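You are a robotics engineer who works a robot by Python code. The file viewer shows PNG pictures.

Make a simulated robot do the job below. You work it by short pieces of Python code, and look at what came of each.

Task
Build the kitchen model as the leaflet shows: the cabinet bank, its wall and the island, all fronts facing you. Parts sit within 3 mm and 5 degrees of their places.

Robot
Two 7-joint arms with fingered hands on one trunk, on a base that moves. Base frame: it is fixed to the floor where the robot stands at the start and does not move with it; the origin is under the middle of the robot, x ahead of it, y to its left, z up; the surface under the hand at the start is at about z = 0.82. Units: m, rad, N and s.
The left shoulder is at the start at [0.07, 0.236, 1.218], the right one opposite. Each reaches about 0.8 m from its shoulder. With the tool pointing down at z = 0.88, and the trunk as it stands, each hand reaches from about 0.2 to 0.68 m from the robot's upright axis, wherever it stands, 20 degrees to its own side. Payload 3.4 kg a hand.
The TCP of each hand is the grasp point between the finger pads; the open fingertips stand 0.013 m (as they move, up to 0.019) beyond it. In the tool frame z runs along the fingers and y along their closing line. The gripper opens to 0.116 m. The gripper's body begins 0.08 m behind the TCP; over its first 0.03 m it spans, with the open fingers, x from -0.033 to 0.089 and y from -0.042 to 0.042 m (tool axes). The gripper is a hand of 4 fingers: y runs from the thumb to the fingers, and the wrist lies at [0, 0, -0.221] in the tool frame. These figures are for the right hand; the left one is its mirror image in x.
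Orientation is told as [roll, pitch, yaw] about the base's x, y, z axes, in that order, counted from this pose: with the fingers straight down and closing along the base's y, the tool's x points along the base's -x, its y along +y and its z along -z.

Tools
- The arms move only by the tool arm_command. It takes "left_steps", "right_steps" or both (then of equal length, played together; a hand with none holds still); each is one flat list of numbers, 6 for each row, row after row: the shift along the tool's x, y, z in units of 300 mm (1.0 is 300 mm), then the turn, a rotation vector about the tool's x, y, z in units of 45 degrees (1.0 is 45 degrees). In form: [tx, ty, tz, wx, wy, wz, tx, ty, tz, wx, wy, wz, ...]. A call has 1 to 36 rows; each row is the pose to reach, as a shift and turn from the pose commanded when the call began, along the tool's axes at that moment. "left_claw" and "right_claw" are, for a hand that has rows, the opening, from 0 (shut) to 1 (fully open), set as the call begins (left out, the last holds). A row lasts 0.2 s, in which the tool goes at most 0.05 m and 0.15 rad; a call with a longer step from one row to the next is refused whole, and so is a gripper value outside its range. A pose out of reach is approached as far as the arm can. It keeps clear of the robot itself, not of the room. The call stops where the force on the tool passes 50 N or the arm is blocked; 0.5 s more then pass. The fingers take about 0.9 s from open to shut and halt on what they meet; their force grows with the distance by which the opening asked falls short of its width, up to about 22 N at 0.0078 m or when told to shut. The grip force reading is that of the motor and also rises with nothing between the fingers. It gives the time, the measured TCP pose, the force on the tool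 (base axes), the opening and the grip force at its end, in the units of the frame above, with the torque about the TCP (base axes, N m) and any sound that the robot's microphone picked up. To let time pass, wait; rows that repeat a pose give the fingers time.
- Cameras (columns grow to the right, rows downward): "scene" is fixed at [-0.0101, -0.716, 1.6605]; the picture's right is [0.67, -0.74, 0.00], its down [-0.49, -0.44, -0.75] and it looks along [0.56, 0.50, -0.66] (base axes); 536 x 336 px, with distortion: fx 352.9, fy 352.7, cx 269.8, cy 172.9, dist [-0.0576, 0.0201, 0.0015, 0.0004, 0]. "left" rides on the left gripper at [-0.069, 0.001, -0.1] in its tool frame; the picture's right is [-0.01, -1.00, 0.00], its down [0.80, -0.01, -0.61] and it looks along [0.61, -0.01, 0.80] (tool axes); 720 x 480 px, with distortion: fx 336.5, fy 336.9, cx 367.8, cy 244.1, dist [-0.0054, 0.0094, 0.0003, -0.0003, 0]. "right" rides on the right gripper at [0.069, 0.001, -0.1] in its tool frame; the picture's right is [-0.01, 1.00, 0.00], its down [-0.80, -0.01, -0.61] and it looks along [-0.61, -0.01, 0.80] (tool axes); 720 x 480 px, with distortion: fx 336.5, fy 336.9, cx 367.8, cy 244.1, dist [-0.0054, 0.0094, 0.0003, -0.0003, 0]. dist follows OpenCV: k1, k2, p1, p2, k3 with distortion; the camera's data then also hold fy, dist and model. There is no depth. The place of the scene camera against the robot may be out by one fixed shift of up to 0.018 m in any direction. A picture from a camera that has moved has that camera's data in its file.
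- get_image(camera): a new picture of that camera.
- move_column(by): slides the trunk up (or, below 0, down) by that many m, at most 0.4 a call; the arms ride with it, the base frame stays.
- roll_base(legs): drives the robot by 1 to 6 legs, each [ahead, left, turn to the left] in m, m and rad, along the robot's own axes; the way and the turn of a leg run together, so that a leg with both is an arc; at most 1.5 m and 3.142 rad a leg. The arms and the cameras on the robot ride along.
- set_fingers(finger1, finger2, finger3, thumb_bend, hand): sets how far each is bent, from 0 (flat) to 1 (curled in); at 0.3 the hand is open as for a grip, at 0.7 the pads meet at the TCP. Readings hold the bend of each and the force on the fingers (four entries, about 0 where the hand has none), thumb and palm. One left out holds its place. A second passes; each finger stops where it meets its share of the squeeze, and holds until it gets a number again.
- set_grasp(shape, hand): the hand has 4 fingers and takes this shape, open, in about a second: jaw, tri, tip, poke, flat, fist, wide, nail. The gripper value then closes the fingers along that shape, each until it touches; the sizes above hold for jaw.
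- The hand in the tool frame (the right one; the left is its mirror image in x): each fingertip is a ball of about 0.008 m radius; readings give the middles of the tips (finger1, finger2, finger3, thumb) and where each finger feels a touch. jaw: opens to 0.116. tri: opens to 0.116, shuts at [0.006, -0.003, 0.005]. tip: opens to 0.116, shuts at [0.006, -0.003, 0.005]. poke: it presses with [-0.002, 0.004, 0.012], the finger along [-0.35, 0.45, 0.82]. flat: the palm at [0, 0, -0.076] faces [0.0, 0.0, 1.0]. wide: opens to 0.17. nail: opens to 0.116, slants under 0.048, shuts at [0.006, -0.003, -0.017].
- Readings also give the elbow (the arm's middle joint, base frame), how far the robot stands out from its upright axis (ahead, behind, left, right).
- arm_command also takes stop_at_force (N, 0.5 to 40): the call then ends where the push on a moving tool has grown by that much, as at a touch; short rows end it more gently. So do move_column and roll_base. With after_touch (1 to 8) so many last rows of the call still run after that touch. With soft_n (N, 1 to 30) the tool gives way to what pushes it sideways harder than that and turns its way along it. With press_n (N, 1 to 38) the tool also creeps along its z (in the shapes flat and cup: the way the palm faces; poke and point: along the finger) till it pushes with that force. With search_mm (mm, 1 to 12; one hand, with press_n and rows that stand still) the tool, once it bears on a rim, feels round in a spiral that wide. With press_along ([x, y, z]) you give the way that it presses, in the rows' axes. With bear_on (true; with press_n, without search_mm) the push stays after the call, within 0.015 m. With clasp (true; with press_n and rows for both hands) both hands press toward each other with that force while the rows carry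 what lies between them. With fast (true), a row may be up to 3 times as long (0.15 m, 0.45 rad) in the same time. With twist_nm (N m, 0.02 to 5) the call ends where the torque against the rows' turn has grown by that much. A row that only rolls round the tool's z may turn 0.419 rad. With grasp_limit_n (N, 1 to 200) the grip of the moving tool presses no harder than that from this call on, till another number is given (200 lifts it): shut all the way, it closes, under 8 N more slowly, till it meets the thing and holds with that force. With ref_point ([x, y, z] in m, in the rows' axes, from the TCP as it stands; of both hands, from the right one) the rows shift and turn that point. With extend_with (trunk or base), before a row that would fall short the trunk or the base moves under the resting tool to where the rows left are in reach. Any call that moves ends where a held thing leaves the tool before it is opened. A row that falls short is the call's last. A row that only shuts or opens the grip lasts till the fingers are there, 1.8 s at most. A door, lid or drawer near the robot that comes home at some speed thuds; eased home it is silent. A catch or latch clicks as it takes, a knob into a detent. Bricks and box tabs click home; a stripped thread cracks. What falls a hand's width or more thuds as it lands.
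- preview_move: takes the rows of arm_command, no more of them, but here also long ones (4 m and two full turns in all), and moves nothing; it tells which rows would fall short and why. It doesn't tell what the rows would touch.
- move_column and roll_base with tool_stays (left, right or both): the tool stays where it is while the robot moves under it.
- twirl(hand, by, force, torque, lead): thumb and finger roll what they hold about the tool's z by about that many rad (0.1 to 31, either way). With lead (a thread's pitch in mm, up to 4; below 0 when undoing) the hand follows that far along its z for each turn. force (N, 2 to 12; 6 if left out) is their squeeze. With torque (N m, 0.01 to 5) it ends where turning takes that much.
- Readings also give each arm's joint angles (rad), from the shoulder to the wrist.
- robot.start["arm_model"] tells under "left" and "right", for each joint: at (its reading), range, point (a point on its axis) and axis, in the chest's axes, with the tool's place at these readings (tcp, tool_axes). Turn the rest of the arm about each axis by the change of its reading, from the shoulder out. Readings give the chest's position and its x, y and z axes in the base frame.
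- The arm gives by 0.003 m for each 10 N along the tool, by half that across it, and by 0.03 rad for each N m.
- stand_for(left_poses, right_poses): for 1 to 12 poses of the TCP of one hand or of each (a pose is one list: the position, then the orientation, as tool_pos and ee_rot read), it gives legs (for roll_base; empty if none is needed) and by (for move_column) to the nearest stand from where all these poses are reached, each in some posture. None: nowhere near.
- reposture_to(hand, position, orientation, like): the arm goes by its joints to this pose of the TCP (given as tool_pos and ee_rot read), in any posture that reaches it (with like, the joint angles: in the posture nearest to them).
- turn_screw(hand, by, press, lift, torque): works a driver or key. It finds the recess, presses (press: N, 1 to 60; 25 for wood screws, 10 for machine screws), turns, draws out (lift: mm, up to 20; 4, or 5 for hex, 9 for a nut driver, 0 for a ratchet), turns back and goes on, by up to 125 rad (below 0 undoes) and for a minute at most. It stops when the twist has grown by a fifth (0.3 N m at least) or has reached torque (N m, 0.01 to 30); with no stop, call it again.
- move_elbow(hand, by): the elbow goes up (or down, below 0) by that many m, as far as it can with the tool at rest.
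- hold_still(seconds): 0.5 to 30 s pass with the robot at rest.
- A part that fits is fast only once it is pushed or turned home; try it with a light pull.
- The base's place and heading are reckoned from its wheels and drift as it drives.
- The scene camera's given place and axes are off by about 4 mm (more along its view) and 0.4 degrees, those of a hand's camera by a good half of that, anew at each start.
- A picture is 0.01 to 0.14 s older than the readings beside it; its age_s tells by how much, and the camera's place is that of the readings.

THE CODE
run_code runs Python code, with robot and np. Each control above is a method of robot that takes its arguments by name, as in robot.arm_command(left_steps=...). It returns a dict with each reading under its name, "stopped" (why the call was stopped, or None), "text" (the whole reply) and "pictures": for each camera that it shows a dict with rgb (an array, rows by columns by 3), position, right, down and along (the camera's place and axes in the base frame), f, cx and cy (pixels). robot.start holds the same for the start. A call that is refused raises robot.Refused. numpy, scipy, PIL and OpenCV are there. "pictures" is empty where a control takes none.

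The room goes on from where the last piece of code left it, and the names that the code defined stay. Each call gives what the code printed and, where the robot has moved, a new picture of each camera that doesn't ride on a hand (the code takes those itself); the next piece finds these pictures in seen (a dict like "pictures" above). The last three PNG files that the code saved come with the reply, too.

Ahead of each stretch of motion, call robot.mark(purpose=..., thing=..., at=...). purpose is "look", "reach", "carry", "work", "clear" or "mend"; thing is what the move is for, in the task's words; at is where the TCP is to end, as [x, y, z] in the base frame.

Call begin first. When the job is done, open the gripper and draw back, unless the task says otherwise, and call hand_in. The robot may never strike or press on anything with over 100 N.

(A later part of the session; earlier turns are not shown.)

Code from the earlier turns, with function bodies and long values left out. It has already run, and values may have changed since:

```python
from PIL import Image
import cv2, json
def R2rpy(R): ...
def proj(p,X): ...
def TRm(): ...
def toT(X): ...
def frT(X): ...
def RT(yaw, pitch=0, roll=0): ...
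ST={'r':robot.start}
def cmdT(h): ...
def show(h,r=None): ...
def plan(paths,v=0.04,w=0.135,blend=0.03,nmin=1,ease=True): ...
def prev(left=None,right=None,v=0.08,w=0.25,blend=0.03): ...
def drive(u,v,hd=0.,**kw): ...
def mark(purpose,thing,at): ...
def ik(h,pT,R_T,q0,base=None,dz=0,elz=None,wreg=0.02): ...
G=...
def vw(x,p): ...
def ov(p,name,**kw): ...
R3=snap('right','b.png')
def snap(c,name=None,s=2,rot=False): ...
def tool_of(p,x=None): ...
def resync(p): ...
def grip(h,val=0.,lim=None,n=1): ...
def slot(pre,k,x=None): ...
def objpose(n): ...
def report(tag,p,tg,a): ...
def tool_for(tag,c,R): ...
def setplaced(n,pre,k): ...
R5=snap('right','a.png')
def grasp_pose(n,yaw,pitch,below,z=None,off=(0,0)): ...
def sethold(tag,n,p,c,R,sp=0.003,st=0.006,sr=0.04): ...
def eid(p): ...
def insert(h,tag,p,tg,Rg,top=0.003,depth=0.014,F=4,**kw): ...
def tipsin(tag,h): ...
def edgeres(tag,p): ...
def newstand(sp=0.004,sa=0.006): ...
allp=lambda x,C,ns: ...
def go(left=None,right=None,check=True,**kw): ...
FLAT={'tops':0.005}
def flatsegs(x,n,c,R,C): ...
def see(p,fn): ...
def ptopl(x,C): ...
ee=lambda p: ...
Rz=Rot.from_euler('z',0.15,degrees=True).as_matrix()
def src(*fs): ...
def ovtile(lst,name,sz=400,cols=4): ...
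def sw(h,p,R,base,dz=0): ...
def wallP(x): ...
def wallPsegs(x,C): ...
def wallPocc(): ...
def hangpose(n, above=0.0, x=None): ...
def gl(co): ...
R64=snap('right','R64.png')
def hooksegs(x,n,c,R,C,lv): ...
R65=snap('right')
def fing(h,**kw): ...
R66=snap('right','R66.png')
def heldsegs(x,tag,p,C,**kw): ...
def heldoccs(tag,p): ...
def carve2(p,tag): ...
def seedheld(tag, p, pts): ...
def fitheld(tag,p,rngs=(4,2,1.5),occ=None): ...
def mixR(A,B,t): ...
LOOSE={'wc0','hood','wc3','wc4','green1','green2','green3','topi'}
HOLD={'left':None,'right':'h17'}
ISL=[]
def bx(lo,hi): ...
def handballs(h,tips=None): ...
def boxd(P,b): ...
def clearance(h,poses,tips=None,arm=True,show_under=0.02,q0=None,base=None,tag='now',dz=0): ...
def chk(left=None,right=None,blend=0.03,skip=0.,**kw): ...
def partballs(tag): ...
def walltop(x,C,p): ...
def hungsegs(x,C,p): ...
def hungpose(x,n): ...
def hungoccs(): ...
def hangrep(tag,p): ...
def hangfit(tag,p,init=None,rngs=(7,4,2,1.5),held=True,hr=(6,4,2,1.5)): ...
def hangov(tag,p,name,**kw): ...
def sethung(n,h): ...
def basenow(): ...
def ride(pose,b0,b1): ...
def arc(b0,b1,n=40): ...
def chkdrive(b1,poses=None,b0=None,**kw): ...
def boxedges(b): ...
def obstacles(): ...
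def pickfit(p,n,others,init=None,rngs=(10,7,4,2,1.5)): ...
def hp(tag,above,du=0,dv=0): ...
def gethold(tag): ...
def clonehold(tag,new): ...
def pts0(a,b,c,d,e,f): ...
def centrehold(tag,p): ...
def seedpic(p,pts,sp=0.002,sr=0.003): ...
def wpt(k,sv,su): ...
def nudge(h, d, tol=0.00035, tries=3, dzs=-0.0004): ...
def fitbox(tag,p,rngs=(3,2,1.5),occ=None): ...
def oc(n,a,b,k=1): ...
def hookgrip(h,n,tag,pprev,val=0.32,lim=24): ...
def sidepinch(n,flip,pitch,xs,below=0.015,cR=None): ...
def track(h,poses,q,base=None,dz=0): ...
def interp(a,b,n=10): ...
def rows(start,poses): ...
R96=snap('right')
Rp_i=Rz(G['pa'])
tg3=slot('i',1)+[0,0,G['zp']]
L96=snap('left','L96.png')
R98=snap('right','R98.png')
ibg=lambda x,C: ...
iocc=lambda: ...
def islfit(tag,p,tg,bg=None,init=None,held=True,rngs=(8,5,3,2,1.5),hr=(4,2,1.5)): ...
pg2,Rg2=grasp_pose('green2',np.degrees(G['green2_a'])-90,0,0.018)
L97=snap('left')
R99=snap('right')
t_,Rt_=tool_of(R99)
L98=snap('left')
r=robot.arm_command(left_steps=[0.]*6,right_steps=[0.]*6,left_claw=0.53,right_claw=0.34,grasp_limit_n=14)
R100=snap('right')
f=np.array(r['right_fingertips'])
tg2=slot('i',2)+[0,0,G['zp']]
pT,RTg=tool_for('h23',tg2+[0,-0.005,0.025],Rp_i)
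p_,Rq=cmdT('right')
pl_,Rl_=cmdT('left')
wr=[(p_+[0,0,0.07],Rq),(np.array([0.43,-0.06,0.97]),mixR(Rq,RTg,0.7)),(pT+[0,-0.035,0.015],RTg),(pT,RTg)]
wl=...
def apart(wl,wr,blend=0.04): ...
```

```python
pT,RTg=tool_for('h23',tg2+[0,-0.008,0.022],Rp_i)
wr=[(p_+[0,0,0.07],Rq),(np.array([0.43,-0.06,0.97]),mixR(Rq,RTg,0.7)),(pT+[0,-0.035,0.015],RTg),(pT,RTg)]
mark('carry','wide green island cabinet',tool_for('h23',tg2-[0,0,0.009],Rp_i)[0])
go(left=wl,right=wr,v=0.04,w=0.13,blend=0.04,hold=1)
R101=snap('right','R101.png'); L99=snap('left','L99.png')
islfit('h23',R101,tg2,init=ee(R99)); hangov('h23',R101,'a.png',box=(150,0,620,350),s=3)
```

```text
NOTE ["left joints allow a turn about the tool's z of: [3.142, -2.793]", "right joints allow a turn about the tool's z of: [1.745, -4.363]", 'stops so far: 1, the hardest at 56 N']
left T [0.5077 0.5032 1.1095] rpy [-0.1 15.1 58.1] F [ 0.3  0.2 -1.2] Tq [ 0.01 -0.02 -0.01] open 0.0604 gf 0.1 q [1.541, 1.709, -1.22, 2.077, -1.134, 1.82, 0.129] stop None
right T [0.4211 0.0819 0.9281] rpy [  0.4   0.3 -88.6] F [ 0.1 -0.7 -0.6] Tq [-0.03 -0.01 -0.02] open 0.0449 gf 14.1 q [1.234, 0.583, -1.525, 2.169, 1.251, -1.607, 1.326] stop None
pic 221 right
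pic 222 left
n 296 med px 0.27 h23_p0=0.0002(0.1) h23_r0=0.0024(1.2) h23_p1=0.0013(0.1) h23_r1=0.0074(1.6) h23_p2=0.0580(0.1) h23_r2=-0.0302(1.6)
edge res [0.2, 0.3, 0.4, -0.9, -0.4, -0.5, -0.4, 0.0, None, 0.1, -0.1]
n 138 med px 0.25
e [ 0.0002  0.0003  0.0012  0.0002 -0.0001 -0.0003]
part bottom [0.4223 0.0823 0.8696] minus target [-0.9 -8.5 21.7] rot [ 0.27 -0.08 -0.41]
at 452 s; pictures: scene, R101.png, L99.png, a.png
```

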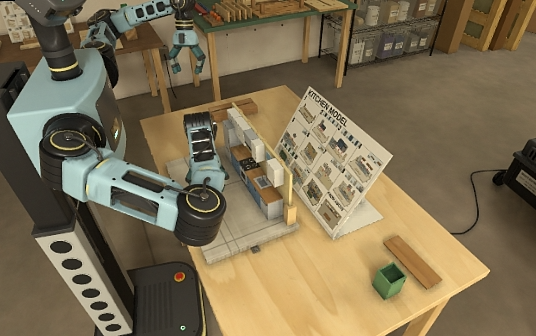

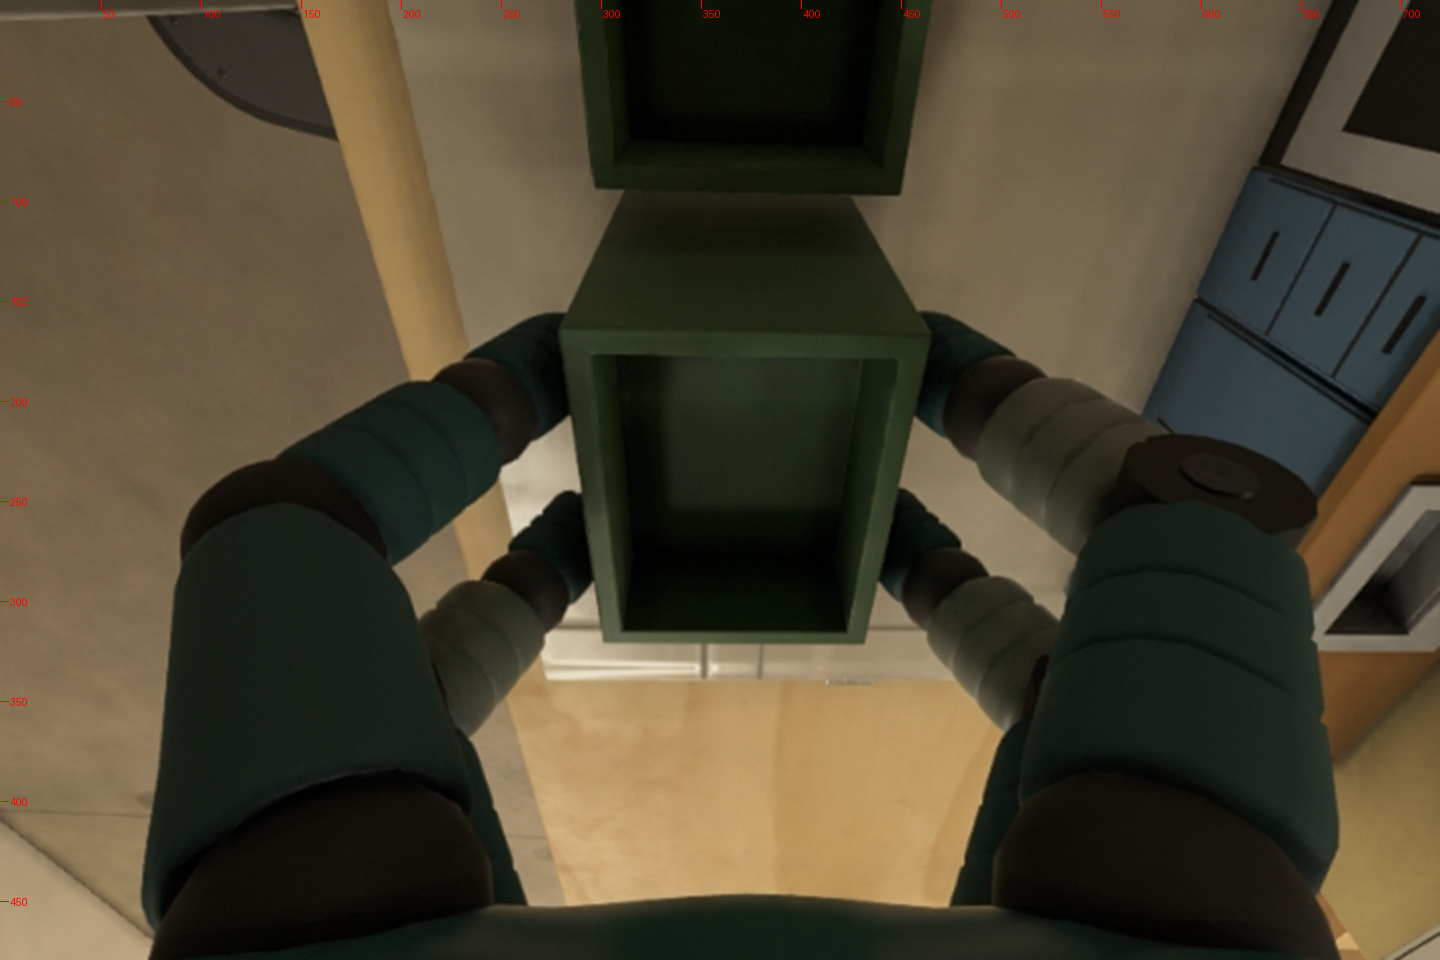

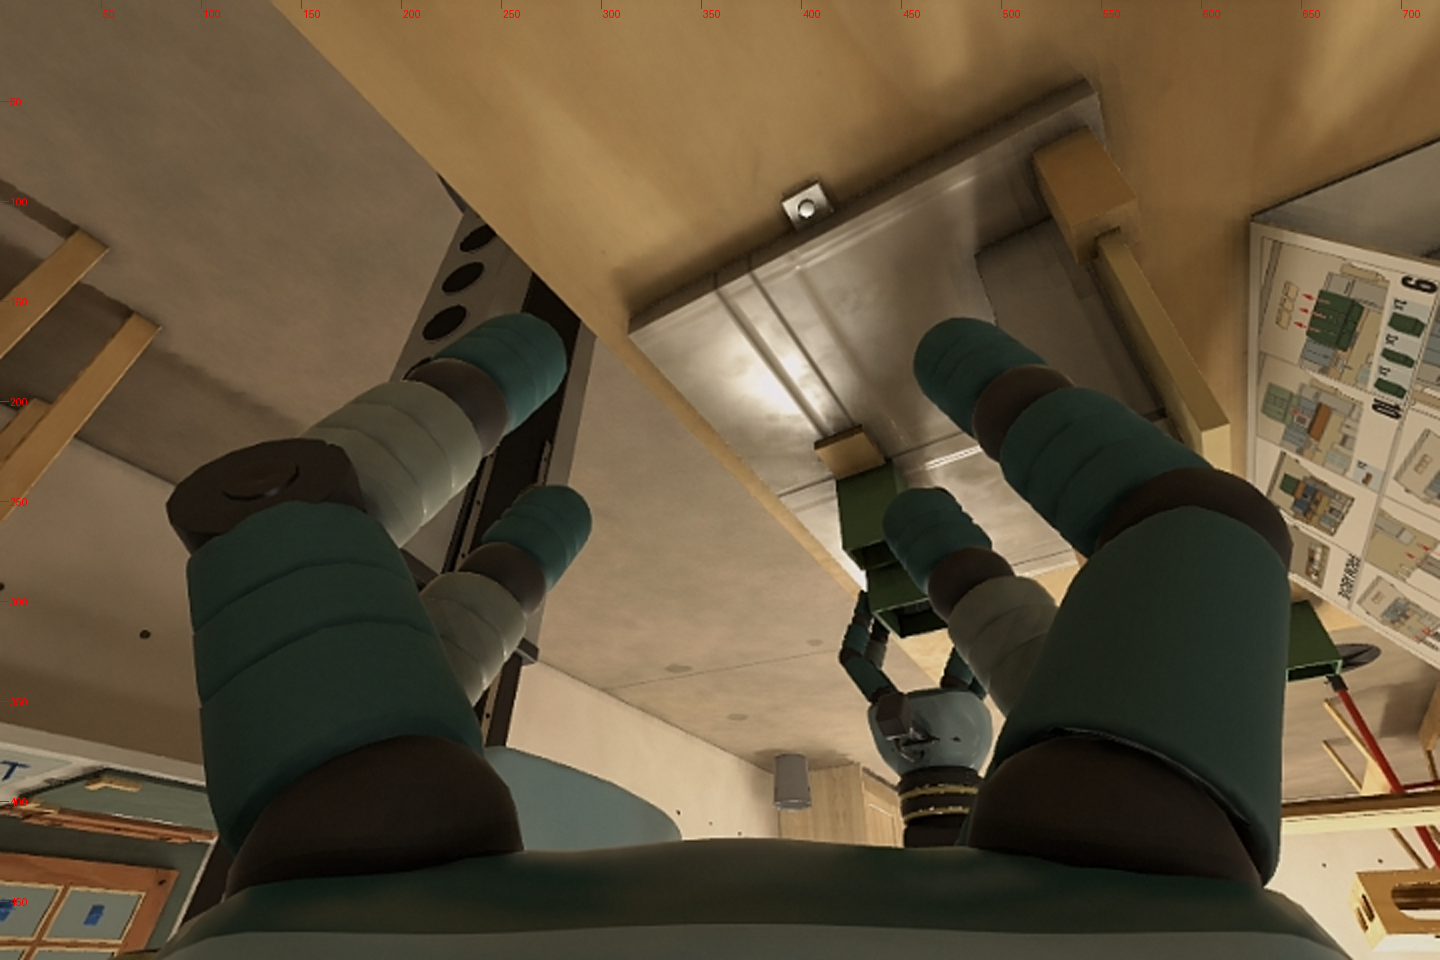

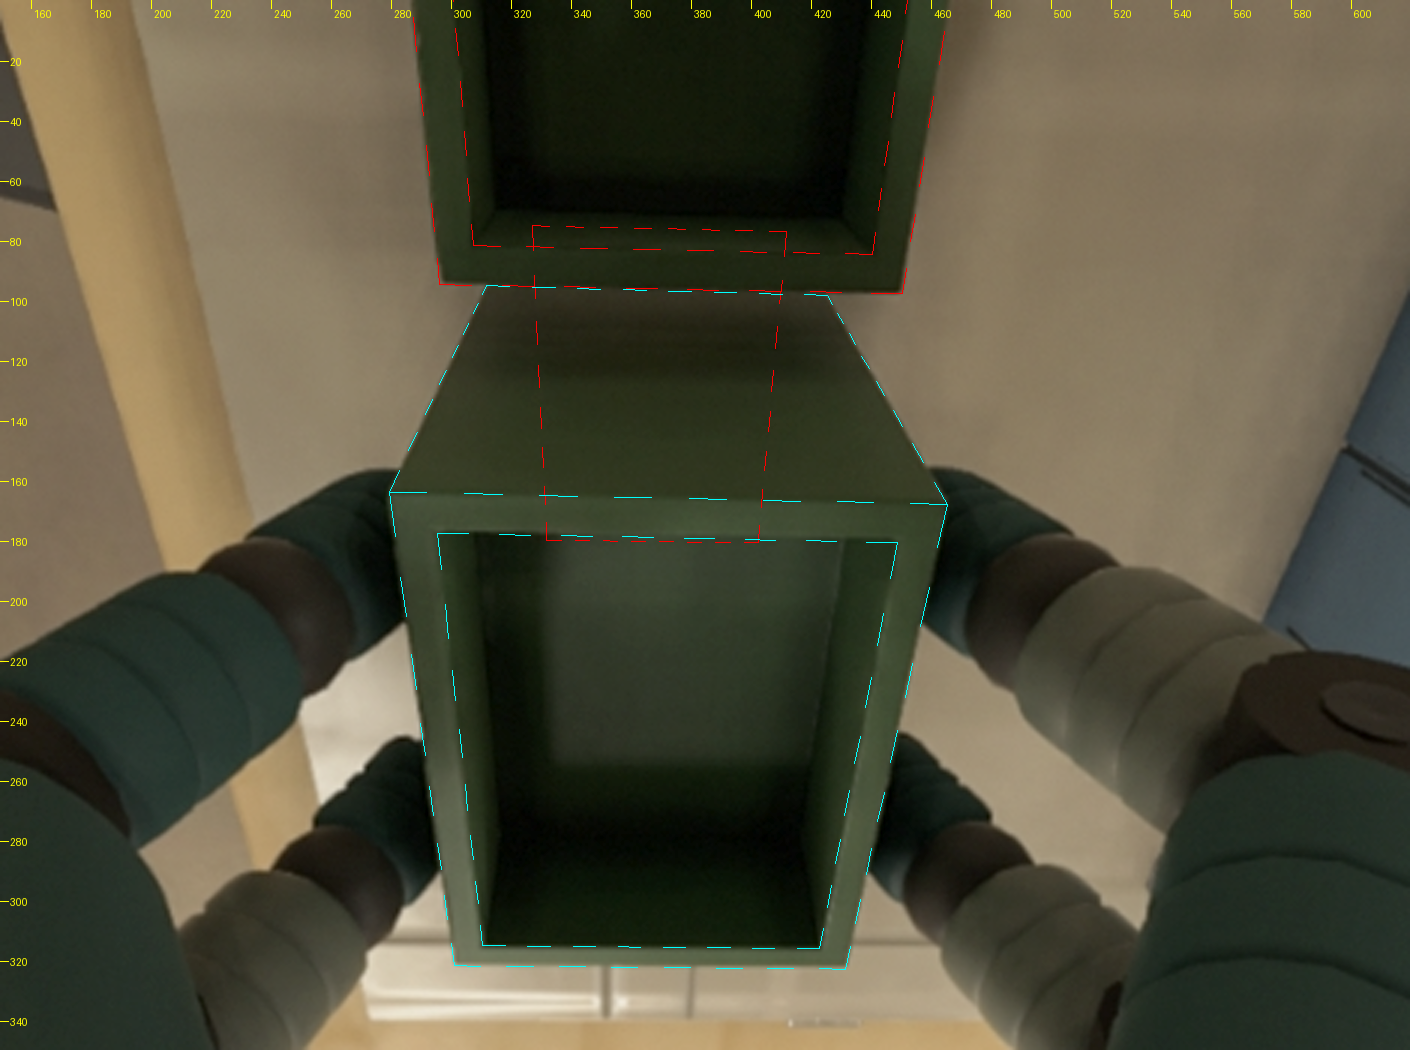

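```python
ibg2=lambda x,C:ibg(x,C)+allp(x,C,['oven'])+ptopl(x,C)[:4]
def islplace(h,tag,p,tg,side):
    resync(p); sd=np.array([0,side*0.0005,0])
    go(**{h:[tool_for(tag,tg+5*sd+[0,0,0.012],Rp_i),tool_for(tag,tg+sd+[0,0,0.0035],Rp_i)]},v=0.005,blend=0.004,hold=1,quiet=True,stop_at_force=3)
    q=snap(h); islfit(tag,q,tg,bg=ibg2,init=ee(p),held=False,rngs=(4,2,1.5)); edgeres(tag,q); hangov(tag,q,'a.png',box=(150,0,720,350),s=2)
    return q
R102=islplace('right','h23',R101,tg2,-1)
```

```text
tool by camera [0.4205 0.0819 0.9276] [  0.5    0.11 -88.56]
NOTE ["right joints allow a turn about the tool's z of: [1.92, -4.363]", 'stops so far: 1, the hardest at 56 N']
pic 223 right
n 204 med px 0.21
e [-0.0003 -0.0004 -0.0001 -0.0015  0.0001  0.0026]
part bottom [0.4229 0.0916 0.8516] minus target [-0.4  0.8  3.7] rot [0.04 0.05 0.07]
edge res [0.3, -0.1, 0.4, -0.9, -0.4, -0.5, -0.4, 0.1, -0.2, 0.1, -0.3]
at 454 s; pictures: scene, a.png
```

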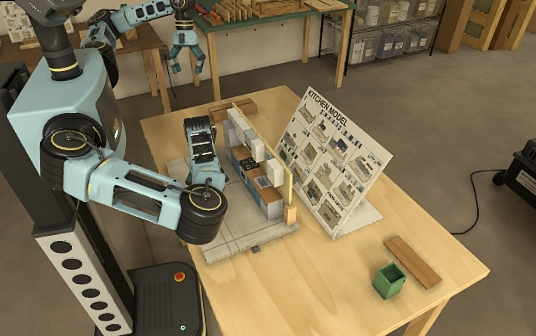

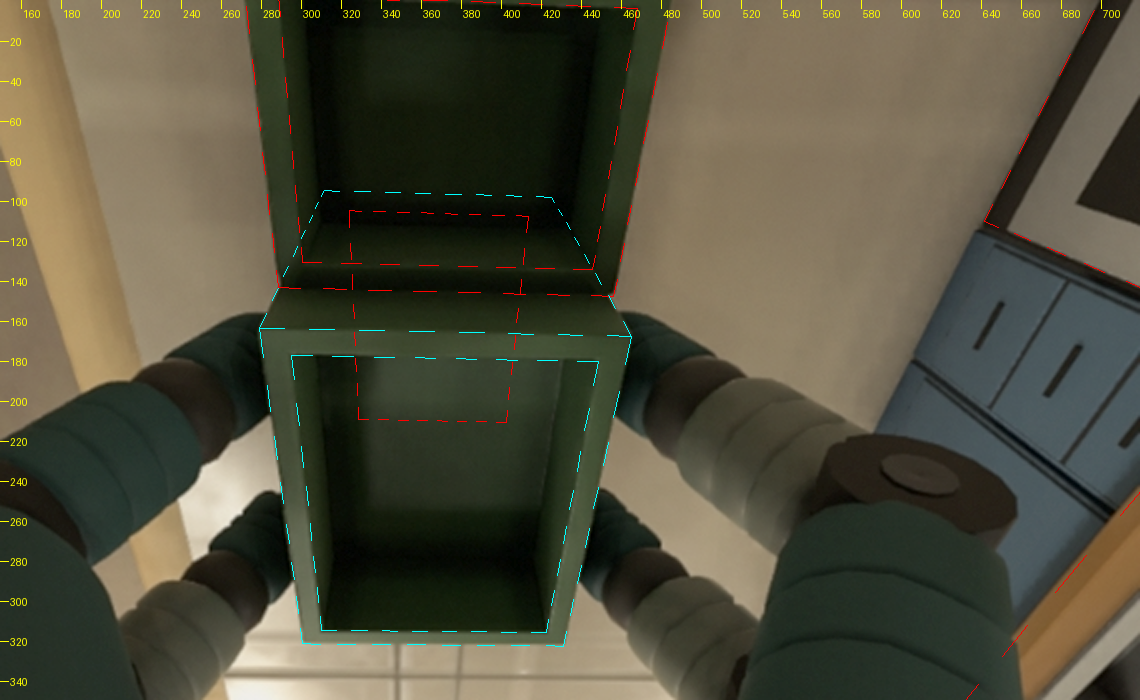

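```python
insert('right','h23',R102,tg2,Rp_i,top=0.002,depth=0.014,F=4)
R103=snap('right'); islfit('h23',R103,tg2,bg=ibg2,init=ee(R102),held=False,rngs=(4,2,1.5)); edgeres('h23',R103); hangov('h23',R103,'a.png',box=(150,0,720,350),s=2)
```

```text
tool by camera [0.4212 0.0914 0.9096] [  0.36  -0.12 -88.07]
STOPPED stopped in row 7 (right hand): the force on the tool changed by as much as was asked; the commanded pose now lies on the row's line, as far along as the tool got
NOTE ["right joints allow a turn about the tool's z of: [1.92, -4.363]", 'stops so far: 1, the hardest at 56 N', "stopped in row 7 (right hand): the force on the tool changed by as much as was asked; the commanded pose now lies on the row's line, as far along as the tool got"]
right T [0.4226 0.0916 0.8963] rpy [  0.4  -0.3 -88.1] F [-0.5 -0.3 -0.9] Tq [-0.01 -0.01 -0.01] open 0.0449 gf 13.7 q [1.183, 0.541, -1.58, 2.115, 1.169, -1.566, 1.323] stop stopped in row 7 (right hand): the force on the tool changed by as much as was asked; the commanded pose now lies on the row's line, as far along as the tool got
part bottom by reading minus target [ 1.1  0.9 -9.6]
pic 224 right
n 199 med px 0.19
e [-0.0009 -0.0009  0.0006  0.0009  0.0033 -0.0019]
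part bottom [0.4222 0.0915 0.8386] minus target [-1.1  0.8 -9.3] rot [-0.17  0.02 -0.26]
edge res [0.6, -0.8, 0.6, -0.8, -0.3, -0.5, -0.3, 0.1, 0.1, -1.8, None]
at 456 s; pictures: scene, a.png
```

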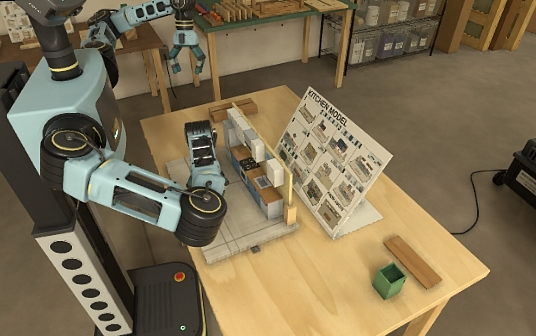

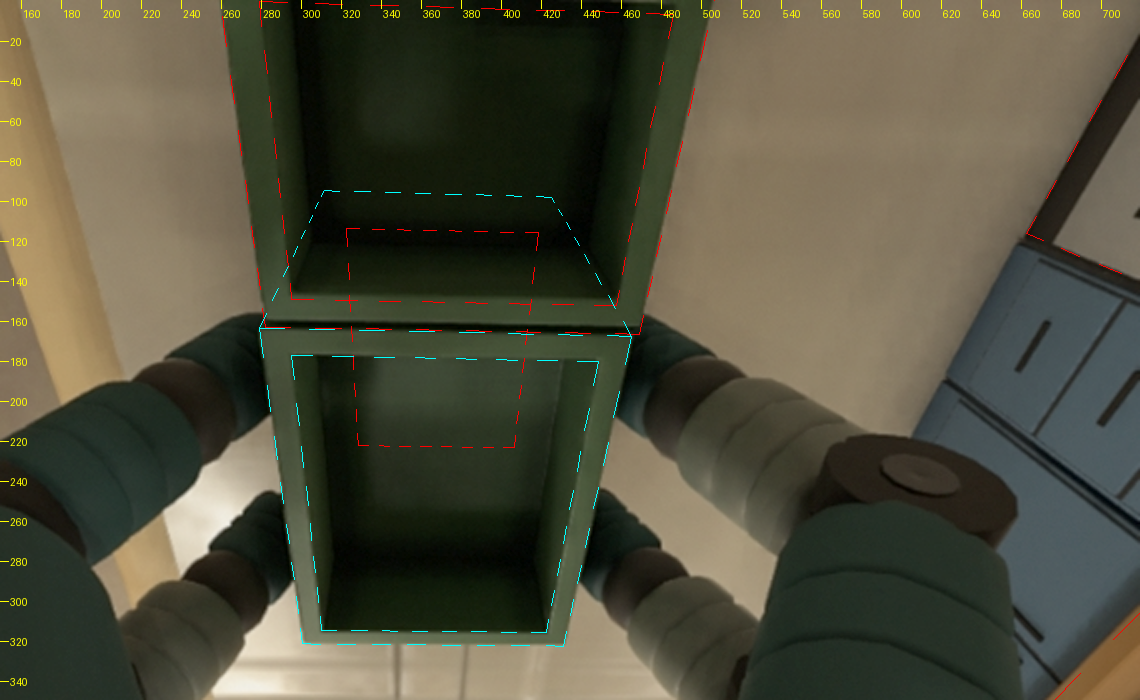

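```python
PD={v['id']:(k,v) for k,v in globals().items() if isinstance(v,dict) and 'rgb' in v and 'id' in v and k[0] in 'LR' and k[1:].isdigit()}
c=objpose('topi')[0]+[0,0,0.006]; o=[]
for i,(k,p_) in PD.items():
    try: V=vw(G,p_)
    except Exception: continue
    q=proj(V,c[None])[0]; dv=V['position']-c; d=np.linalg.norm(dv)
    if 0<q[0]<720 and 0<q[1]<445 and d<0.6: o.append((round(float(np.degrees(np.arcsin(dv[2]/d)))),round(float(d),2),round(float(np.degrees(np.arctan2(dv[1],dv[0])))),k,q.round().astype(int).tolist()))
for e in sorted(o)[:22]: print(e)
print(FLAT); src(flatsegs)
```

```text
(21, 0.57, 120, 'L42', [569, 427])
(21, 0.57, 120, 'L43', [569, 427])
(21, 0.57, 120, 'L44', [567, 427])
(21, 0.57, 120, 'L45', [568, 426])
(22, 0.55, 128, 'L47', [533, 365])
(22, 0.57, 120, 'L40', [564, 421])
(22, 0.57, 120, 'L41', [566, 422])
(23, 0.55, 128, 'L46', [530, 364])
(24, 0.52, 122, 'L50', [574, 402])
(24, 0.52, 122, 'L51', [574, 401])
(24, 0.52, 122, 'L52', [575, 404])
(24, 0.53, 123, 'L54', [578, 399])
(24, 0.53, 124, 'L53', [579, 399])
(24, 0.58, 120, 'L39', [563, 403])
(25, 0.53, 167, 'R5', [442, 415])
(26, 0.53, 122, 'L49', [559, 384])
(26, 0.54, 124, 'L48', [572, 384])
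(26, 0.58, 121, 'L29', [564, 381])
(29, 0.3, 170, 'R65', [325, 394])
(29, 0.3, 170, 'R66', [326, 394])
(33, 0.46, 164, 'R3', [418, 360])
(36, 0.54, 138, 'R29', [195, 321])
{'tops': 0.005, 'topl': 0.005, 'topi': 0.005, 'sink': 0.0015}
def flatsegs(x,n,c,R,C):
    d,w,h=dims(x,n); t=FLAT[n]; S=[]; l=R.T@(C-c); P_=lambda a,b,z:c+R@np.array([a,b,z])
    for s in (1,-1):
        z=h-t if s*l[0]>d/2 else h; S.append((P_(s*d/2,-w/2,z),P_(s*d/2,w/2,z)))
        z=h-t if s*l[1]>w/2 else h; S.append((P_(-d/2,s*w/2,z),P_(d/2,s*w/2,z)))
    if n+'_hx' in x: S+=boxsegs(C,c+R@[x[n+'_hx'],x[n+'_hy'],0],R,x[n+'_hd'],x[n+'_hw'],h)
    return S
at 456 s; pictures: none, as the robot has not moved
```

```python
def enh(p,box,s,name,g=0.55,top=200,rot=True):
    x0,y0,x1,y1=box; a=cv2.resize(p['rgb'][y0:y1,x0:x1],None,fx=s,fy=s,interpolation=cv2.INTER_CUBIC).astype(float)
    im=Image.fromarray(np.clip(255*(np.clip(a,0,None)/top)**g,0,255).astype(np.uint8)); (im.rotate(180) if rot else im).save(name)
enh(R65,(225,355,450,435),7,'a.png')
def rect(p,A,B,C_,wpx=1400):
    # resample the vertical plane A->B (along), A->C_ (up)
    V=vw(G,p); A,B,C_=map(np.array,(A,B,C_)); hpx=int(wpx*np.linalg.norm(C_-A)/np.linalg.norm(B-A))
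    s,t=np.meshgrid(np.linspace(0,1,wpx),np.linspace(1,0,hpx)); X=A+s[...,None]*(B-A)+t[...,None]*(C_-A)
    q=proj(V,X.reshape(-1,3)).reshape(hpx,wpx,2).astype(np.float32); a=cv2.remap(p['rgb'],q[...,0],q[...,1],cv2.INTER_CUBIC).astype(float)
    return np.clip(255*(a/200)**0.55,0,255).astype(np.uint8)
c,R_=objpose('topi'); P_=lambda a,b,z:c+R_@[a,b,z]
ims=[rect(p_,P_(-0.022,0.11,-0.008),P_(-0.022,-0.11,-0.008),P_(-0.022,0.11,0.022)) for p_ in (R65,R66,R64,R5,R3)]
Image.fromarray(np.vstack(ims)).save('b.png')
enh(R96,(180,40,330,130),9,'c.png',g=0.8,rot=False)
```

```text
at 456 s; pictures: a.png, b.png, c.png
```

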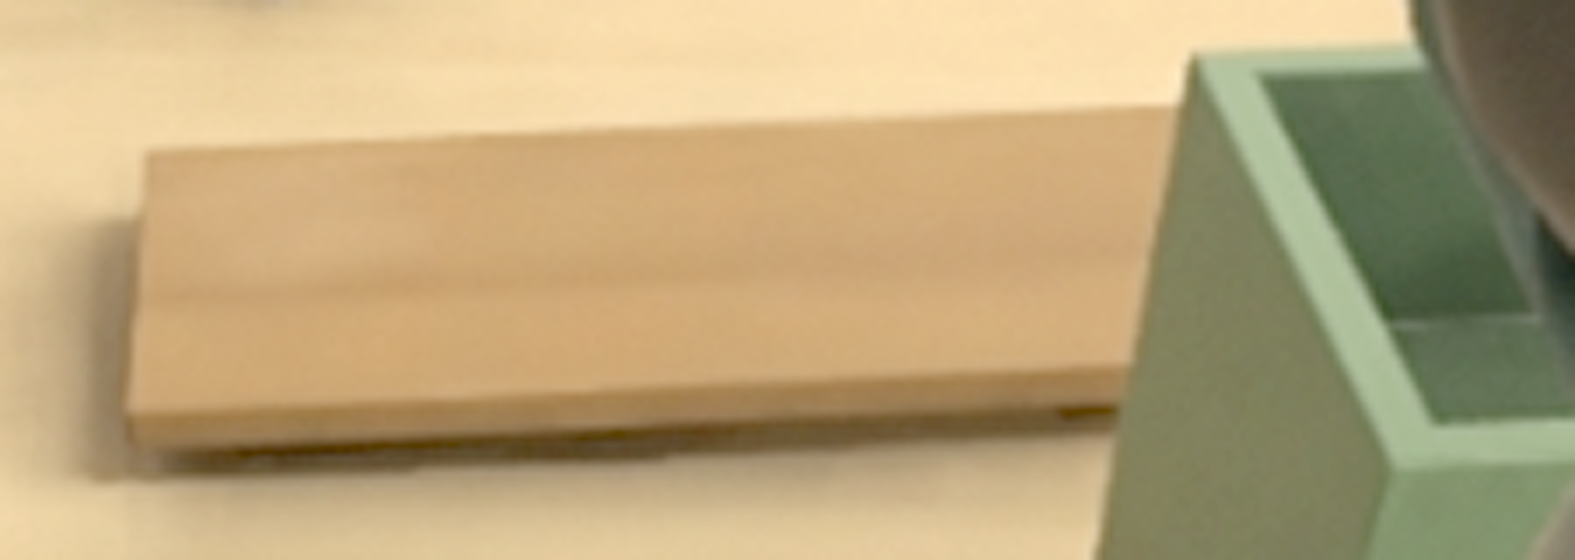

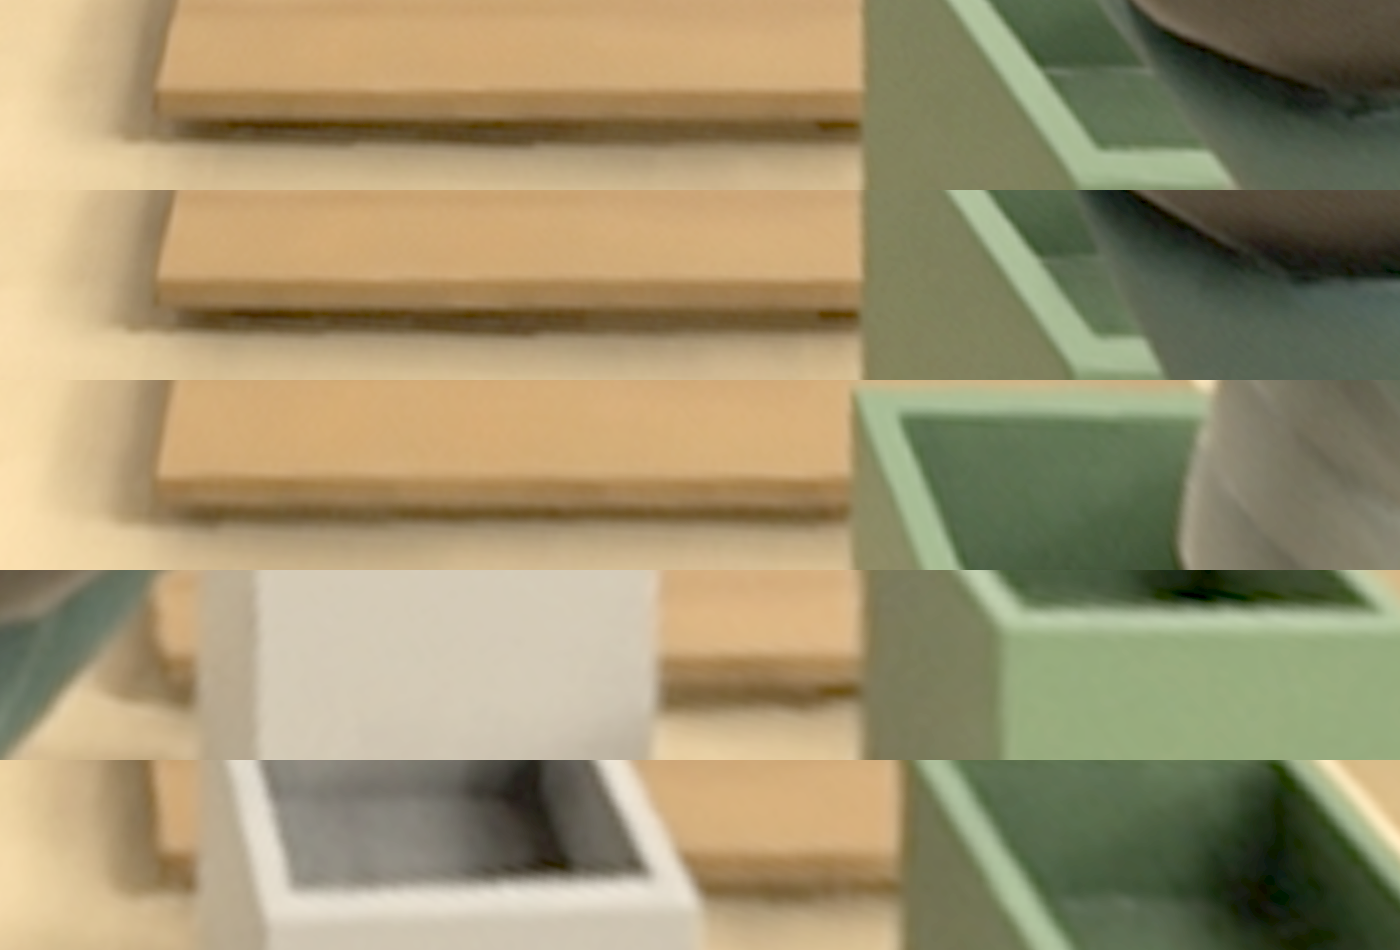

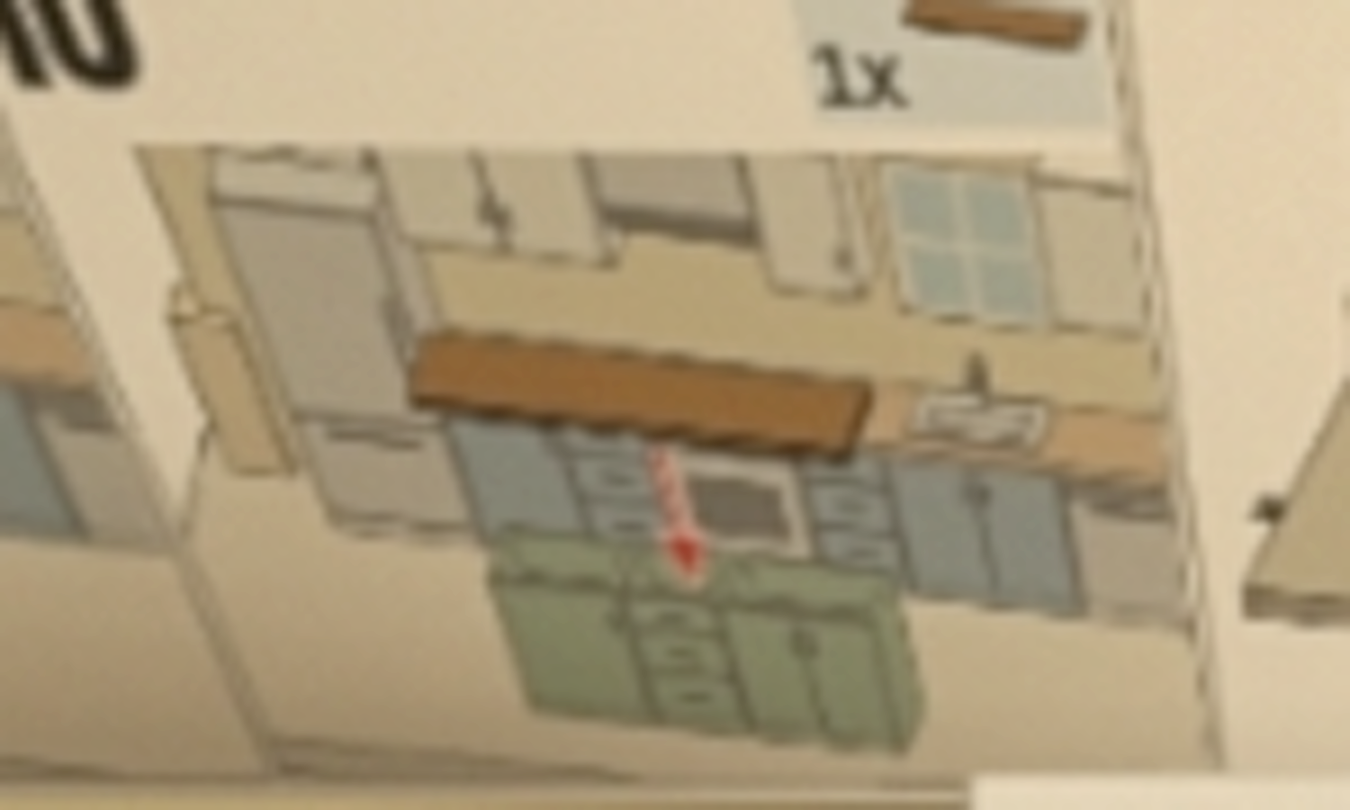

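```python
pg1,Rg1=grasp_pose('green1',np.degrees(G['green1_a'])-90,0,0.018); tg1=slot('i',0)+[0,0,G['zp']]
pp1=(tg1+[0,0,0.049],RT(-90))
ct,Rt_=objpose('topi'); ic=(slot('i',0)[1]+G['green1_w']/2+slot('i',2)[1]-G['green2_w']/2)/2; print('island centre v',ic,slot('i',1))
qn=np.array(ST['r']['right_joint angles'])
for K_ in ((0.21,0.08,20),(0.19,0.06,18),(0.20,0.05,12),(0.22,0.03,8)):
    print(K_)
    st=ride((np.array([0.45,-0.12,1.08]),RT(-40)),basenow(),K_); q0_=track('right',interp(cmdT('right'),(np.array([0.45,-0.12,1.08]),RT(-40))),qn)[0]
    a=track('right',interp(st,(pg1,Rg1)),q0_,K_); print('  g1 pick',a,sw('right',pg1,Rg1,K_))
    b=track('right',interp((pg1,Rg1),pp1),a[0],K_); print('  g1 put ',b,(Rz(np.radians(K_[2])).T@(pp1[0]-[K_[0],K_[1],0])).round(3))
    for yw,off in ((-88.4,0.025),(91.6,-0.025)):
        gp=(ct+[0,off,0.0135],RT(yw)); c_=track('right',interp(pp1,(gp[0],RT(0)))+interp((gp[0],RT(0)),gp),b[0],K_); pu=(np.array([0.4233,ic+off,0.92]),RT(yw-1.6))
        print('  top',yw,c_[:3],sw('right',*gp,K_),'put',track('right',interp(gp,pu),c_[0],K_)[:3],(Rz(np.radians(K_[2])).T@(pu[0]-[K_[0],K_[1],0])).round(3))
def P6(ps): return [float(x) for x in frT(ps[0])]+[float(x) for x in R2rpy(TRm()@ps[1])]
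r_=robot.stand_for(right_poses=[P6((pg1,Rg1)),P6(pp1),P6((ct+[0,0.025,0.0135],RT(-88.4))),P6((np.array([0.4233,ic+0.025,0.92]),RT(-90)))]); print(r_['text'][:400], basenow())
```

```text
island centre v 0.13740498190717407 [0.4233 0.1431 0.    ]
(0.21, 0.08, 20)
  g1 pick (array([ 1.193,  1.677, -1.615,  1.452,  1.666, -1.162, -1.486]), 0.0, 0.0, array([ 0.453, -0.374,  1.218])) 0.472
  g1 put  (array([ 1.755,  0.033, -2.017,  2.144,  1.491, -1.101,  2.437]), 0.0, 0.0, array([ 0.61 , -0.007,  1.258])) [0.238 0.03  0.897]
  top -88.4 (array([ 1.593,  1.041, -2.42 ,  0.817,  2.221, -1.014, -0.101]), 0.0, 0.0) 0.555 put (array([ 1.725,  0.166, -1.94 ,  2.276,  1.465, -1.21 ,  2.45 ]), 0.0, 0.0) [0.229 0.004 0.92 ]
  top 91.6 (array([ 1.145,  1.264, -1.572,  0.994,  1.57 , -1.103, -2.982]), 0.0169, 0.15) 0.575 put (array([ 2.548, -0.233, -2.275,  2.458,  1.942, -0.328, -0.762]), 0.0, 0.0) [ 0.212 -0.043  0.92 ]
(0.19, 0.06, 18)
  g1 pick (array([ 1.17 ,  1.546, -1.539,  1.398,  1.627, -1.208, -1.433]), 0.0, 0.0, array([ 0.449, -0.39 ,  1.206])) 0.481
  g1 put  (array([ 1.021,  0.146, -1.534,  2.018,  1.057, -1.754,  2.127]), 0.0, 0.0, array([ 0.561, -0.079,  1.077])) [0.262 0.051 0.897]
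  top -88.4 (array([ 1.154,  0.929, -1.429,  0.605,  1.591, -1.261, -0.059]), 0.0, 0.0) 0.571 put (array([ 1.118,  0.228, -1.543,  2.153,  1.159, -1.742,  2.196]), 0.0, 0.0) [0.254 0.025 0.92 ]
  top 91.6 (array([ 1.208,  1.126, -1.612,  0.892,  1.57 , -1.119, -2.982]), 0.0182, 0.15) 0.588 put (array([ 1.189,  0.401, -1.613,  2.339,  1.187, -1.675, -0.902]), 0.0, 0.0) [ 0.238 -0.022  0.92 ]
(0.2, 0.05, 12)
  g1 pick (array([ 1.168,  1.396, -1.476,  1.405,  1.552, -1.265, -1.371]), 0.0, 0.0, array([ 0.446, -0.409,  1.192])) 0.481
  g1 put  (array([ 0.974, -0.005, -1.529,  1.905,  1.013, -1.791,  2.043]), 0.0, 0.0, array([ 0.538, -0.088,  1.067])) [0.248 0.09  0.897]
  top -88.4 (array([ 1.182,  0.746, -1.377,  0.533,  1.49 , -1.293, -0.048]), 0.0, 0.0) 0.575 put (array([ 1.083,  0.075, -1.54 ,  2.043,  1.13 , -1.777,  2.124]), 0.0, 0.0) [0.242 0.064 0.92 ]
  top 91.6 (array([ 1.267,  0.961, -1.66 ,  0.841,  1.57 , -1.138, -2.982]), 0.0169, 0.134) 0.59 put (array([ 1.247,  0.241, -1.655,  2.237,  1.227, -1.638, -0.935]), 0.0, 0.0) [0.231 0.015 0.92 ]
(0.22, 0.03, 8)
  g1 pick (array([ 1.174,  1.329, -1.463,  1.498,  1.497, -1.29 , -1.275]), 0.0, 0.0, array([ 0.449, -0.437,  1.186])) 0.465
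  g1 put  (array([ 0.927, -0.163, -1.545,  1.787,  0.967, -1.815,  2.005]), 0.0, 0.0, array([ 0.527, -0.091,  1.061])) [0.224 0.13  0.897]
  top -88.4 (array([ 1.171,  0.729, -1.365,  0.717,  1.424, -1.309,  0.089]), 0.0, 0.0) 0.564 put (array([ 1.046, -0.087, -1.554,  1.933,  1.096, -1.803,  2.098]), 0.0, 0.0) [0.22  0.103 0.92 ]
  top 91.6 (array([ 1.28 ,  0.866, -1.655,  0.847,  1.57 , -1.176, -2.982]), 0.0111, 0.088) 0.577 put (array([ 1.241,  0.071, -1.667,  2.137,  1.232, -1.646, -0.933]), 0.0, 0.0) [0.213 0.053 0.92 ]
legs: [[0.15, -0.15, 0.0], [0.0, 0.0, 0.524]]
by: -0.1 (np.float64(0.11046065965387449), np.float64(0.2121705337326965), np.float64(-12.6764666352359))
at 456 s; pictures: scene
```

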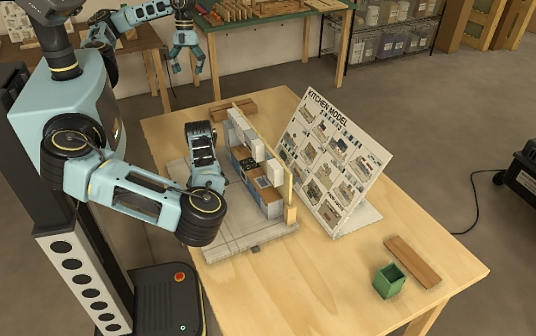

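```python
print('elbow now',toT(ST['r']['right_elbow']))
for K_,pit in (((0.14,0.09,5),-18),((0.15,0.08,5),-12),((0.16,0.10,0),-15),((0.17,0.08,0),-8)):
    g1=grasp_pose('green1',np.degrees(G['green1_a'])-90,pit,0.02); pu=(tg1+[0,0,0.045],RT(-90,pit))
    st=ride((np.array([0.45,-0.12,1.08]),RT(-40)),basenow(),K_)
    a=track('right',interp(st,g1),q0_,K_); b=track('right',interp(g1,pu),a[0],K_)
    print(K_,pit,'pick',a[:3],sw('right',*g1,K_)); print('   put',b,[ik('right',*pu,b[0],K_,elz=z)[3] for z in (1.08,1.2)])
```

```text
elbow now [ 0.3286 -0.2014  1.1305]
(0.14, 0.09, 5) -18 pick (array([ 1.147,  1.199, -1.416,  1.201,  1.491, -0.98 , -1.493]), 0.0, 0.0) 0.512
   put (array([ 1.035, -0.168, -1.529,  1.547,  1.103, -1.987,  1.777]), 0.0, 0.0, array([ 0.456, -0.044,  1.085])) [array([0.461, 0.007, 1.278]), array([0.461, 0.007, 1.279])]
(0.15, 0.08, 5) -12 pick (array([ 1.171,  1.154, -1.412,  1.167,  1.487, -1.111, -1.486]), 0.0, 0.0) 0.517
   put (array([ 0.931, -0.137, -1.457,  1.636,  0.981, -1.987,  1.766]), 0.0, 0.0, array([ 0.455, -0.064,  1.063])) [array([ 0.465, -0.004,  1.298]), array([ 0.465, -0.004,  1.299])]
(0.16, 0.1, 0) -15 pick (array([ 1.175,  1.07 , -1.396,  1.126,  1.466, -1.074, -1.534]), 0.0, 0.0) 0.522
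   put (array([ 0.981, -0.194, -1.537,  1.616,  1.047, -1.987,  1.767]), 0.0, 0.0, array([ 0.454, -0.055,  1.074])) [array([ 0.474, -0.01 ,  1.27 ]), array([ 0.474, -0.01 ,  1.271])]
(0.17, 0.08, 0) -8 pick (array([ 1.206,  1.004, -1.404,  1.092,  1.454, -1.219, -1.502]), 0.0, 0.0) 0.527
   put (array([ 0.911, -0.181, -1.496,  1.674,  0.959, -1.939,  1.761]), 0.0, 0.0, array([ 0.455, -0.078,  1.059])) [array([ 0.481, -0.03 ,  1.283]), array([ 0.481, -0.03 ,  1.283])]
at 456 s; pictures: none, as the robot has not moved
```

```python
K1=(0.18,0.09,0)
pg1,Rg1=grasp_pose('green1',np.degrees(G['green1_a'])-90,0,0.018)
before=ride((pg1+[0,0,0.075],Rg1),K1,basenow()); print(before[0])
mark('clear','wide green island cabinet',before[0])
grip('right',0.62); setplaced('green2','i',2); ISL.append('green2'); HOLD['right']=None
pc_,Rc_=cmdT('right')
wr=[(pc_+[0,0,0.075],Rc_),(np.array([0.46,-0.15,0.99]),RT(-50)),before]
o=chk(right=wr,blend=0.04,skip=0.02,show_under=0.05); chkdrive(K1,{'right':before}); r_=prev(right=wr,blend=0.04)
assert min(v[0] for h in o for v in list(o[h].values())+[(99,)])>5 and 'fall short' not in r_['text']
mark('reach','one-door green island cabinet',pg1)
go(right=wr,v=0.045,w=0.14,blend=0.04,right_claw=0.66)
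drive(*K1); newstand(0.006,0.01)
R104=snap('right','R104.png'); L100=snap('left','L100.png')
```

```text
[ 0.5496 -0.3623  0.9537]
right T [0.4232 0.0915 0.896 ] rpy [  0.5  -0.3 -88.1] F [ 0.2 -0.   0.4] Tq [-0.01 -0.03  0.03] open 0.0705 gf 0.1 q [1.183, 0.541, -1.58, 2.114, 1.168, -1.564, 1.319] stop None
tips [[0.0193, 0.0437, 0.0056], [-0.0186, 0.0438, 0.0053], [-0.019, -0.0431, 0.0039], [0.019, -0.0441, 0.0039]] ff [0.0, 0.0, 0.0, 0.1, 0.0, 0.0]
right clearance mm {'green2': (9.2, 'f1', 0.0), 'green3': (12.6, 'f1', 0.0)}
left clearance mm {}
right clearance mm {}
8 rows: every row is in reach
right fingertips at the last pose, as now bent (base frame): [[0.399, -0.498, 0.949], [0.431, -0.518, 0.949], [0.385, -0.591, 0.95], [0.352, -0.572, 0.95]]
NOTE ["right joints allow a turn about the tool's z of: [4.538, -1.396]", 'stops so far: 1, the hardest at 56 N']
right T [ 0.5512 -0.3631  0.9539] rpy [  0.    0.1 -11.6] F [-0.5  0.2  0.9] Tq [ 0.   -0.03  0.01] open 0.075 gf 0.0 q [1.325, 0.946, -1.311, 0.986, 1.419, -1.539, -1.566] stop None
base (array([0.1792, 0.0896]), -0.0042460803040735295) None
pic 225 right
pic 226 left
at 463 s; pictures: scene, R104.png, L100.png
```

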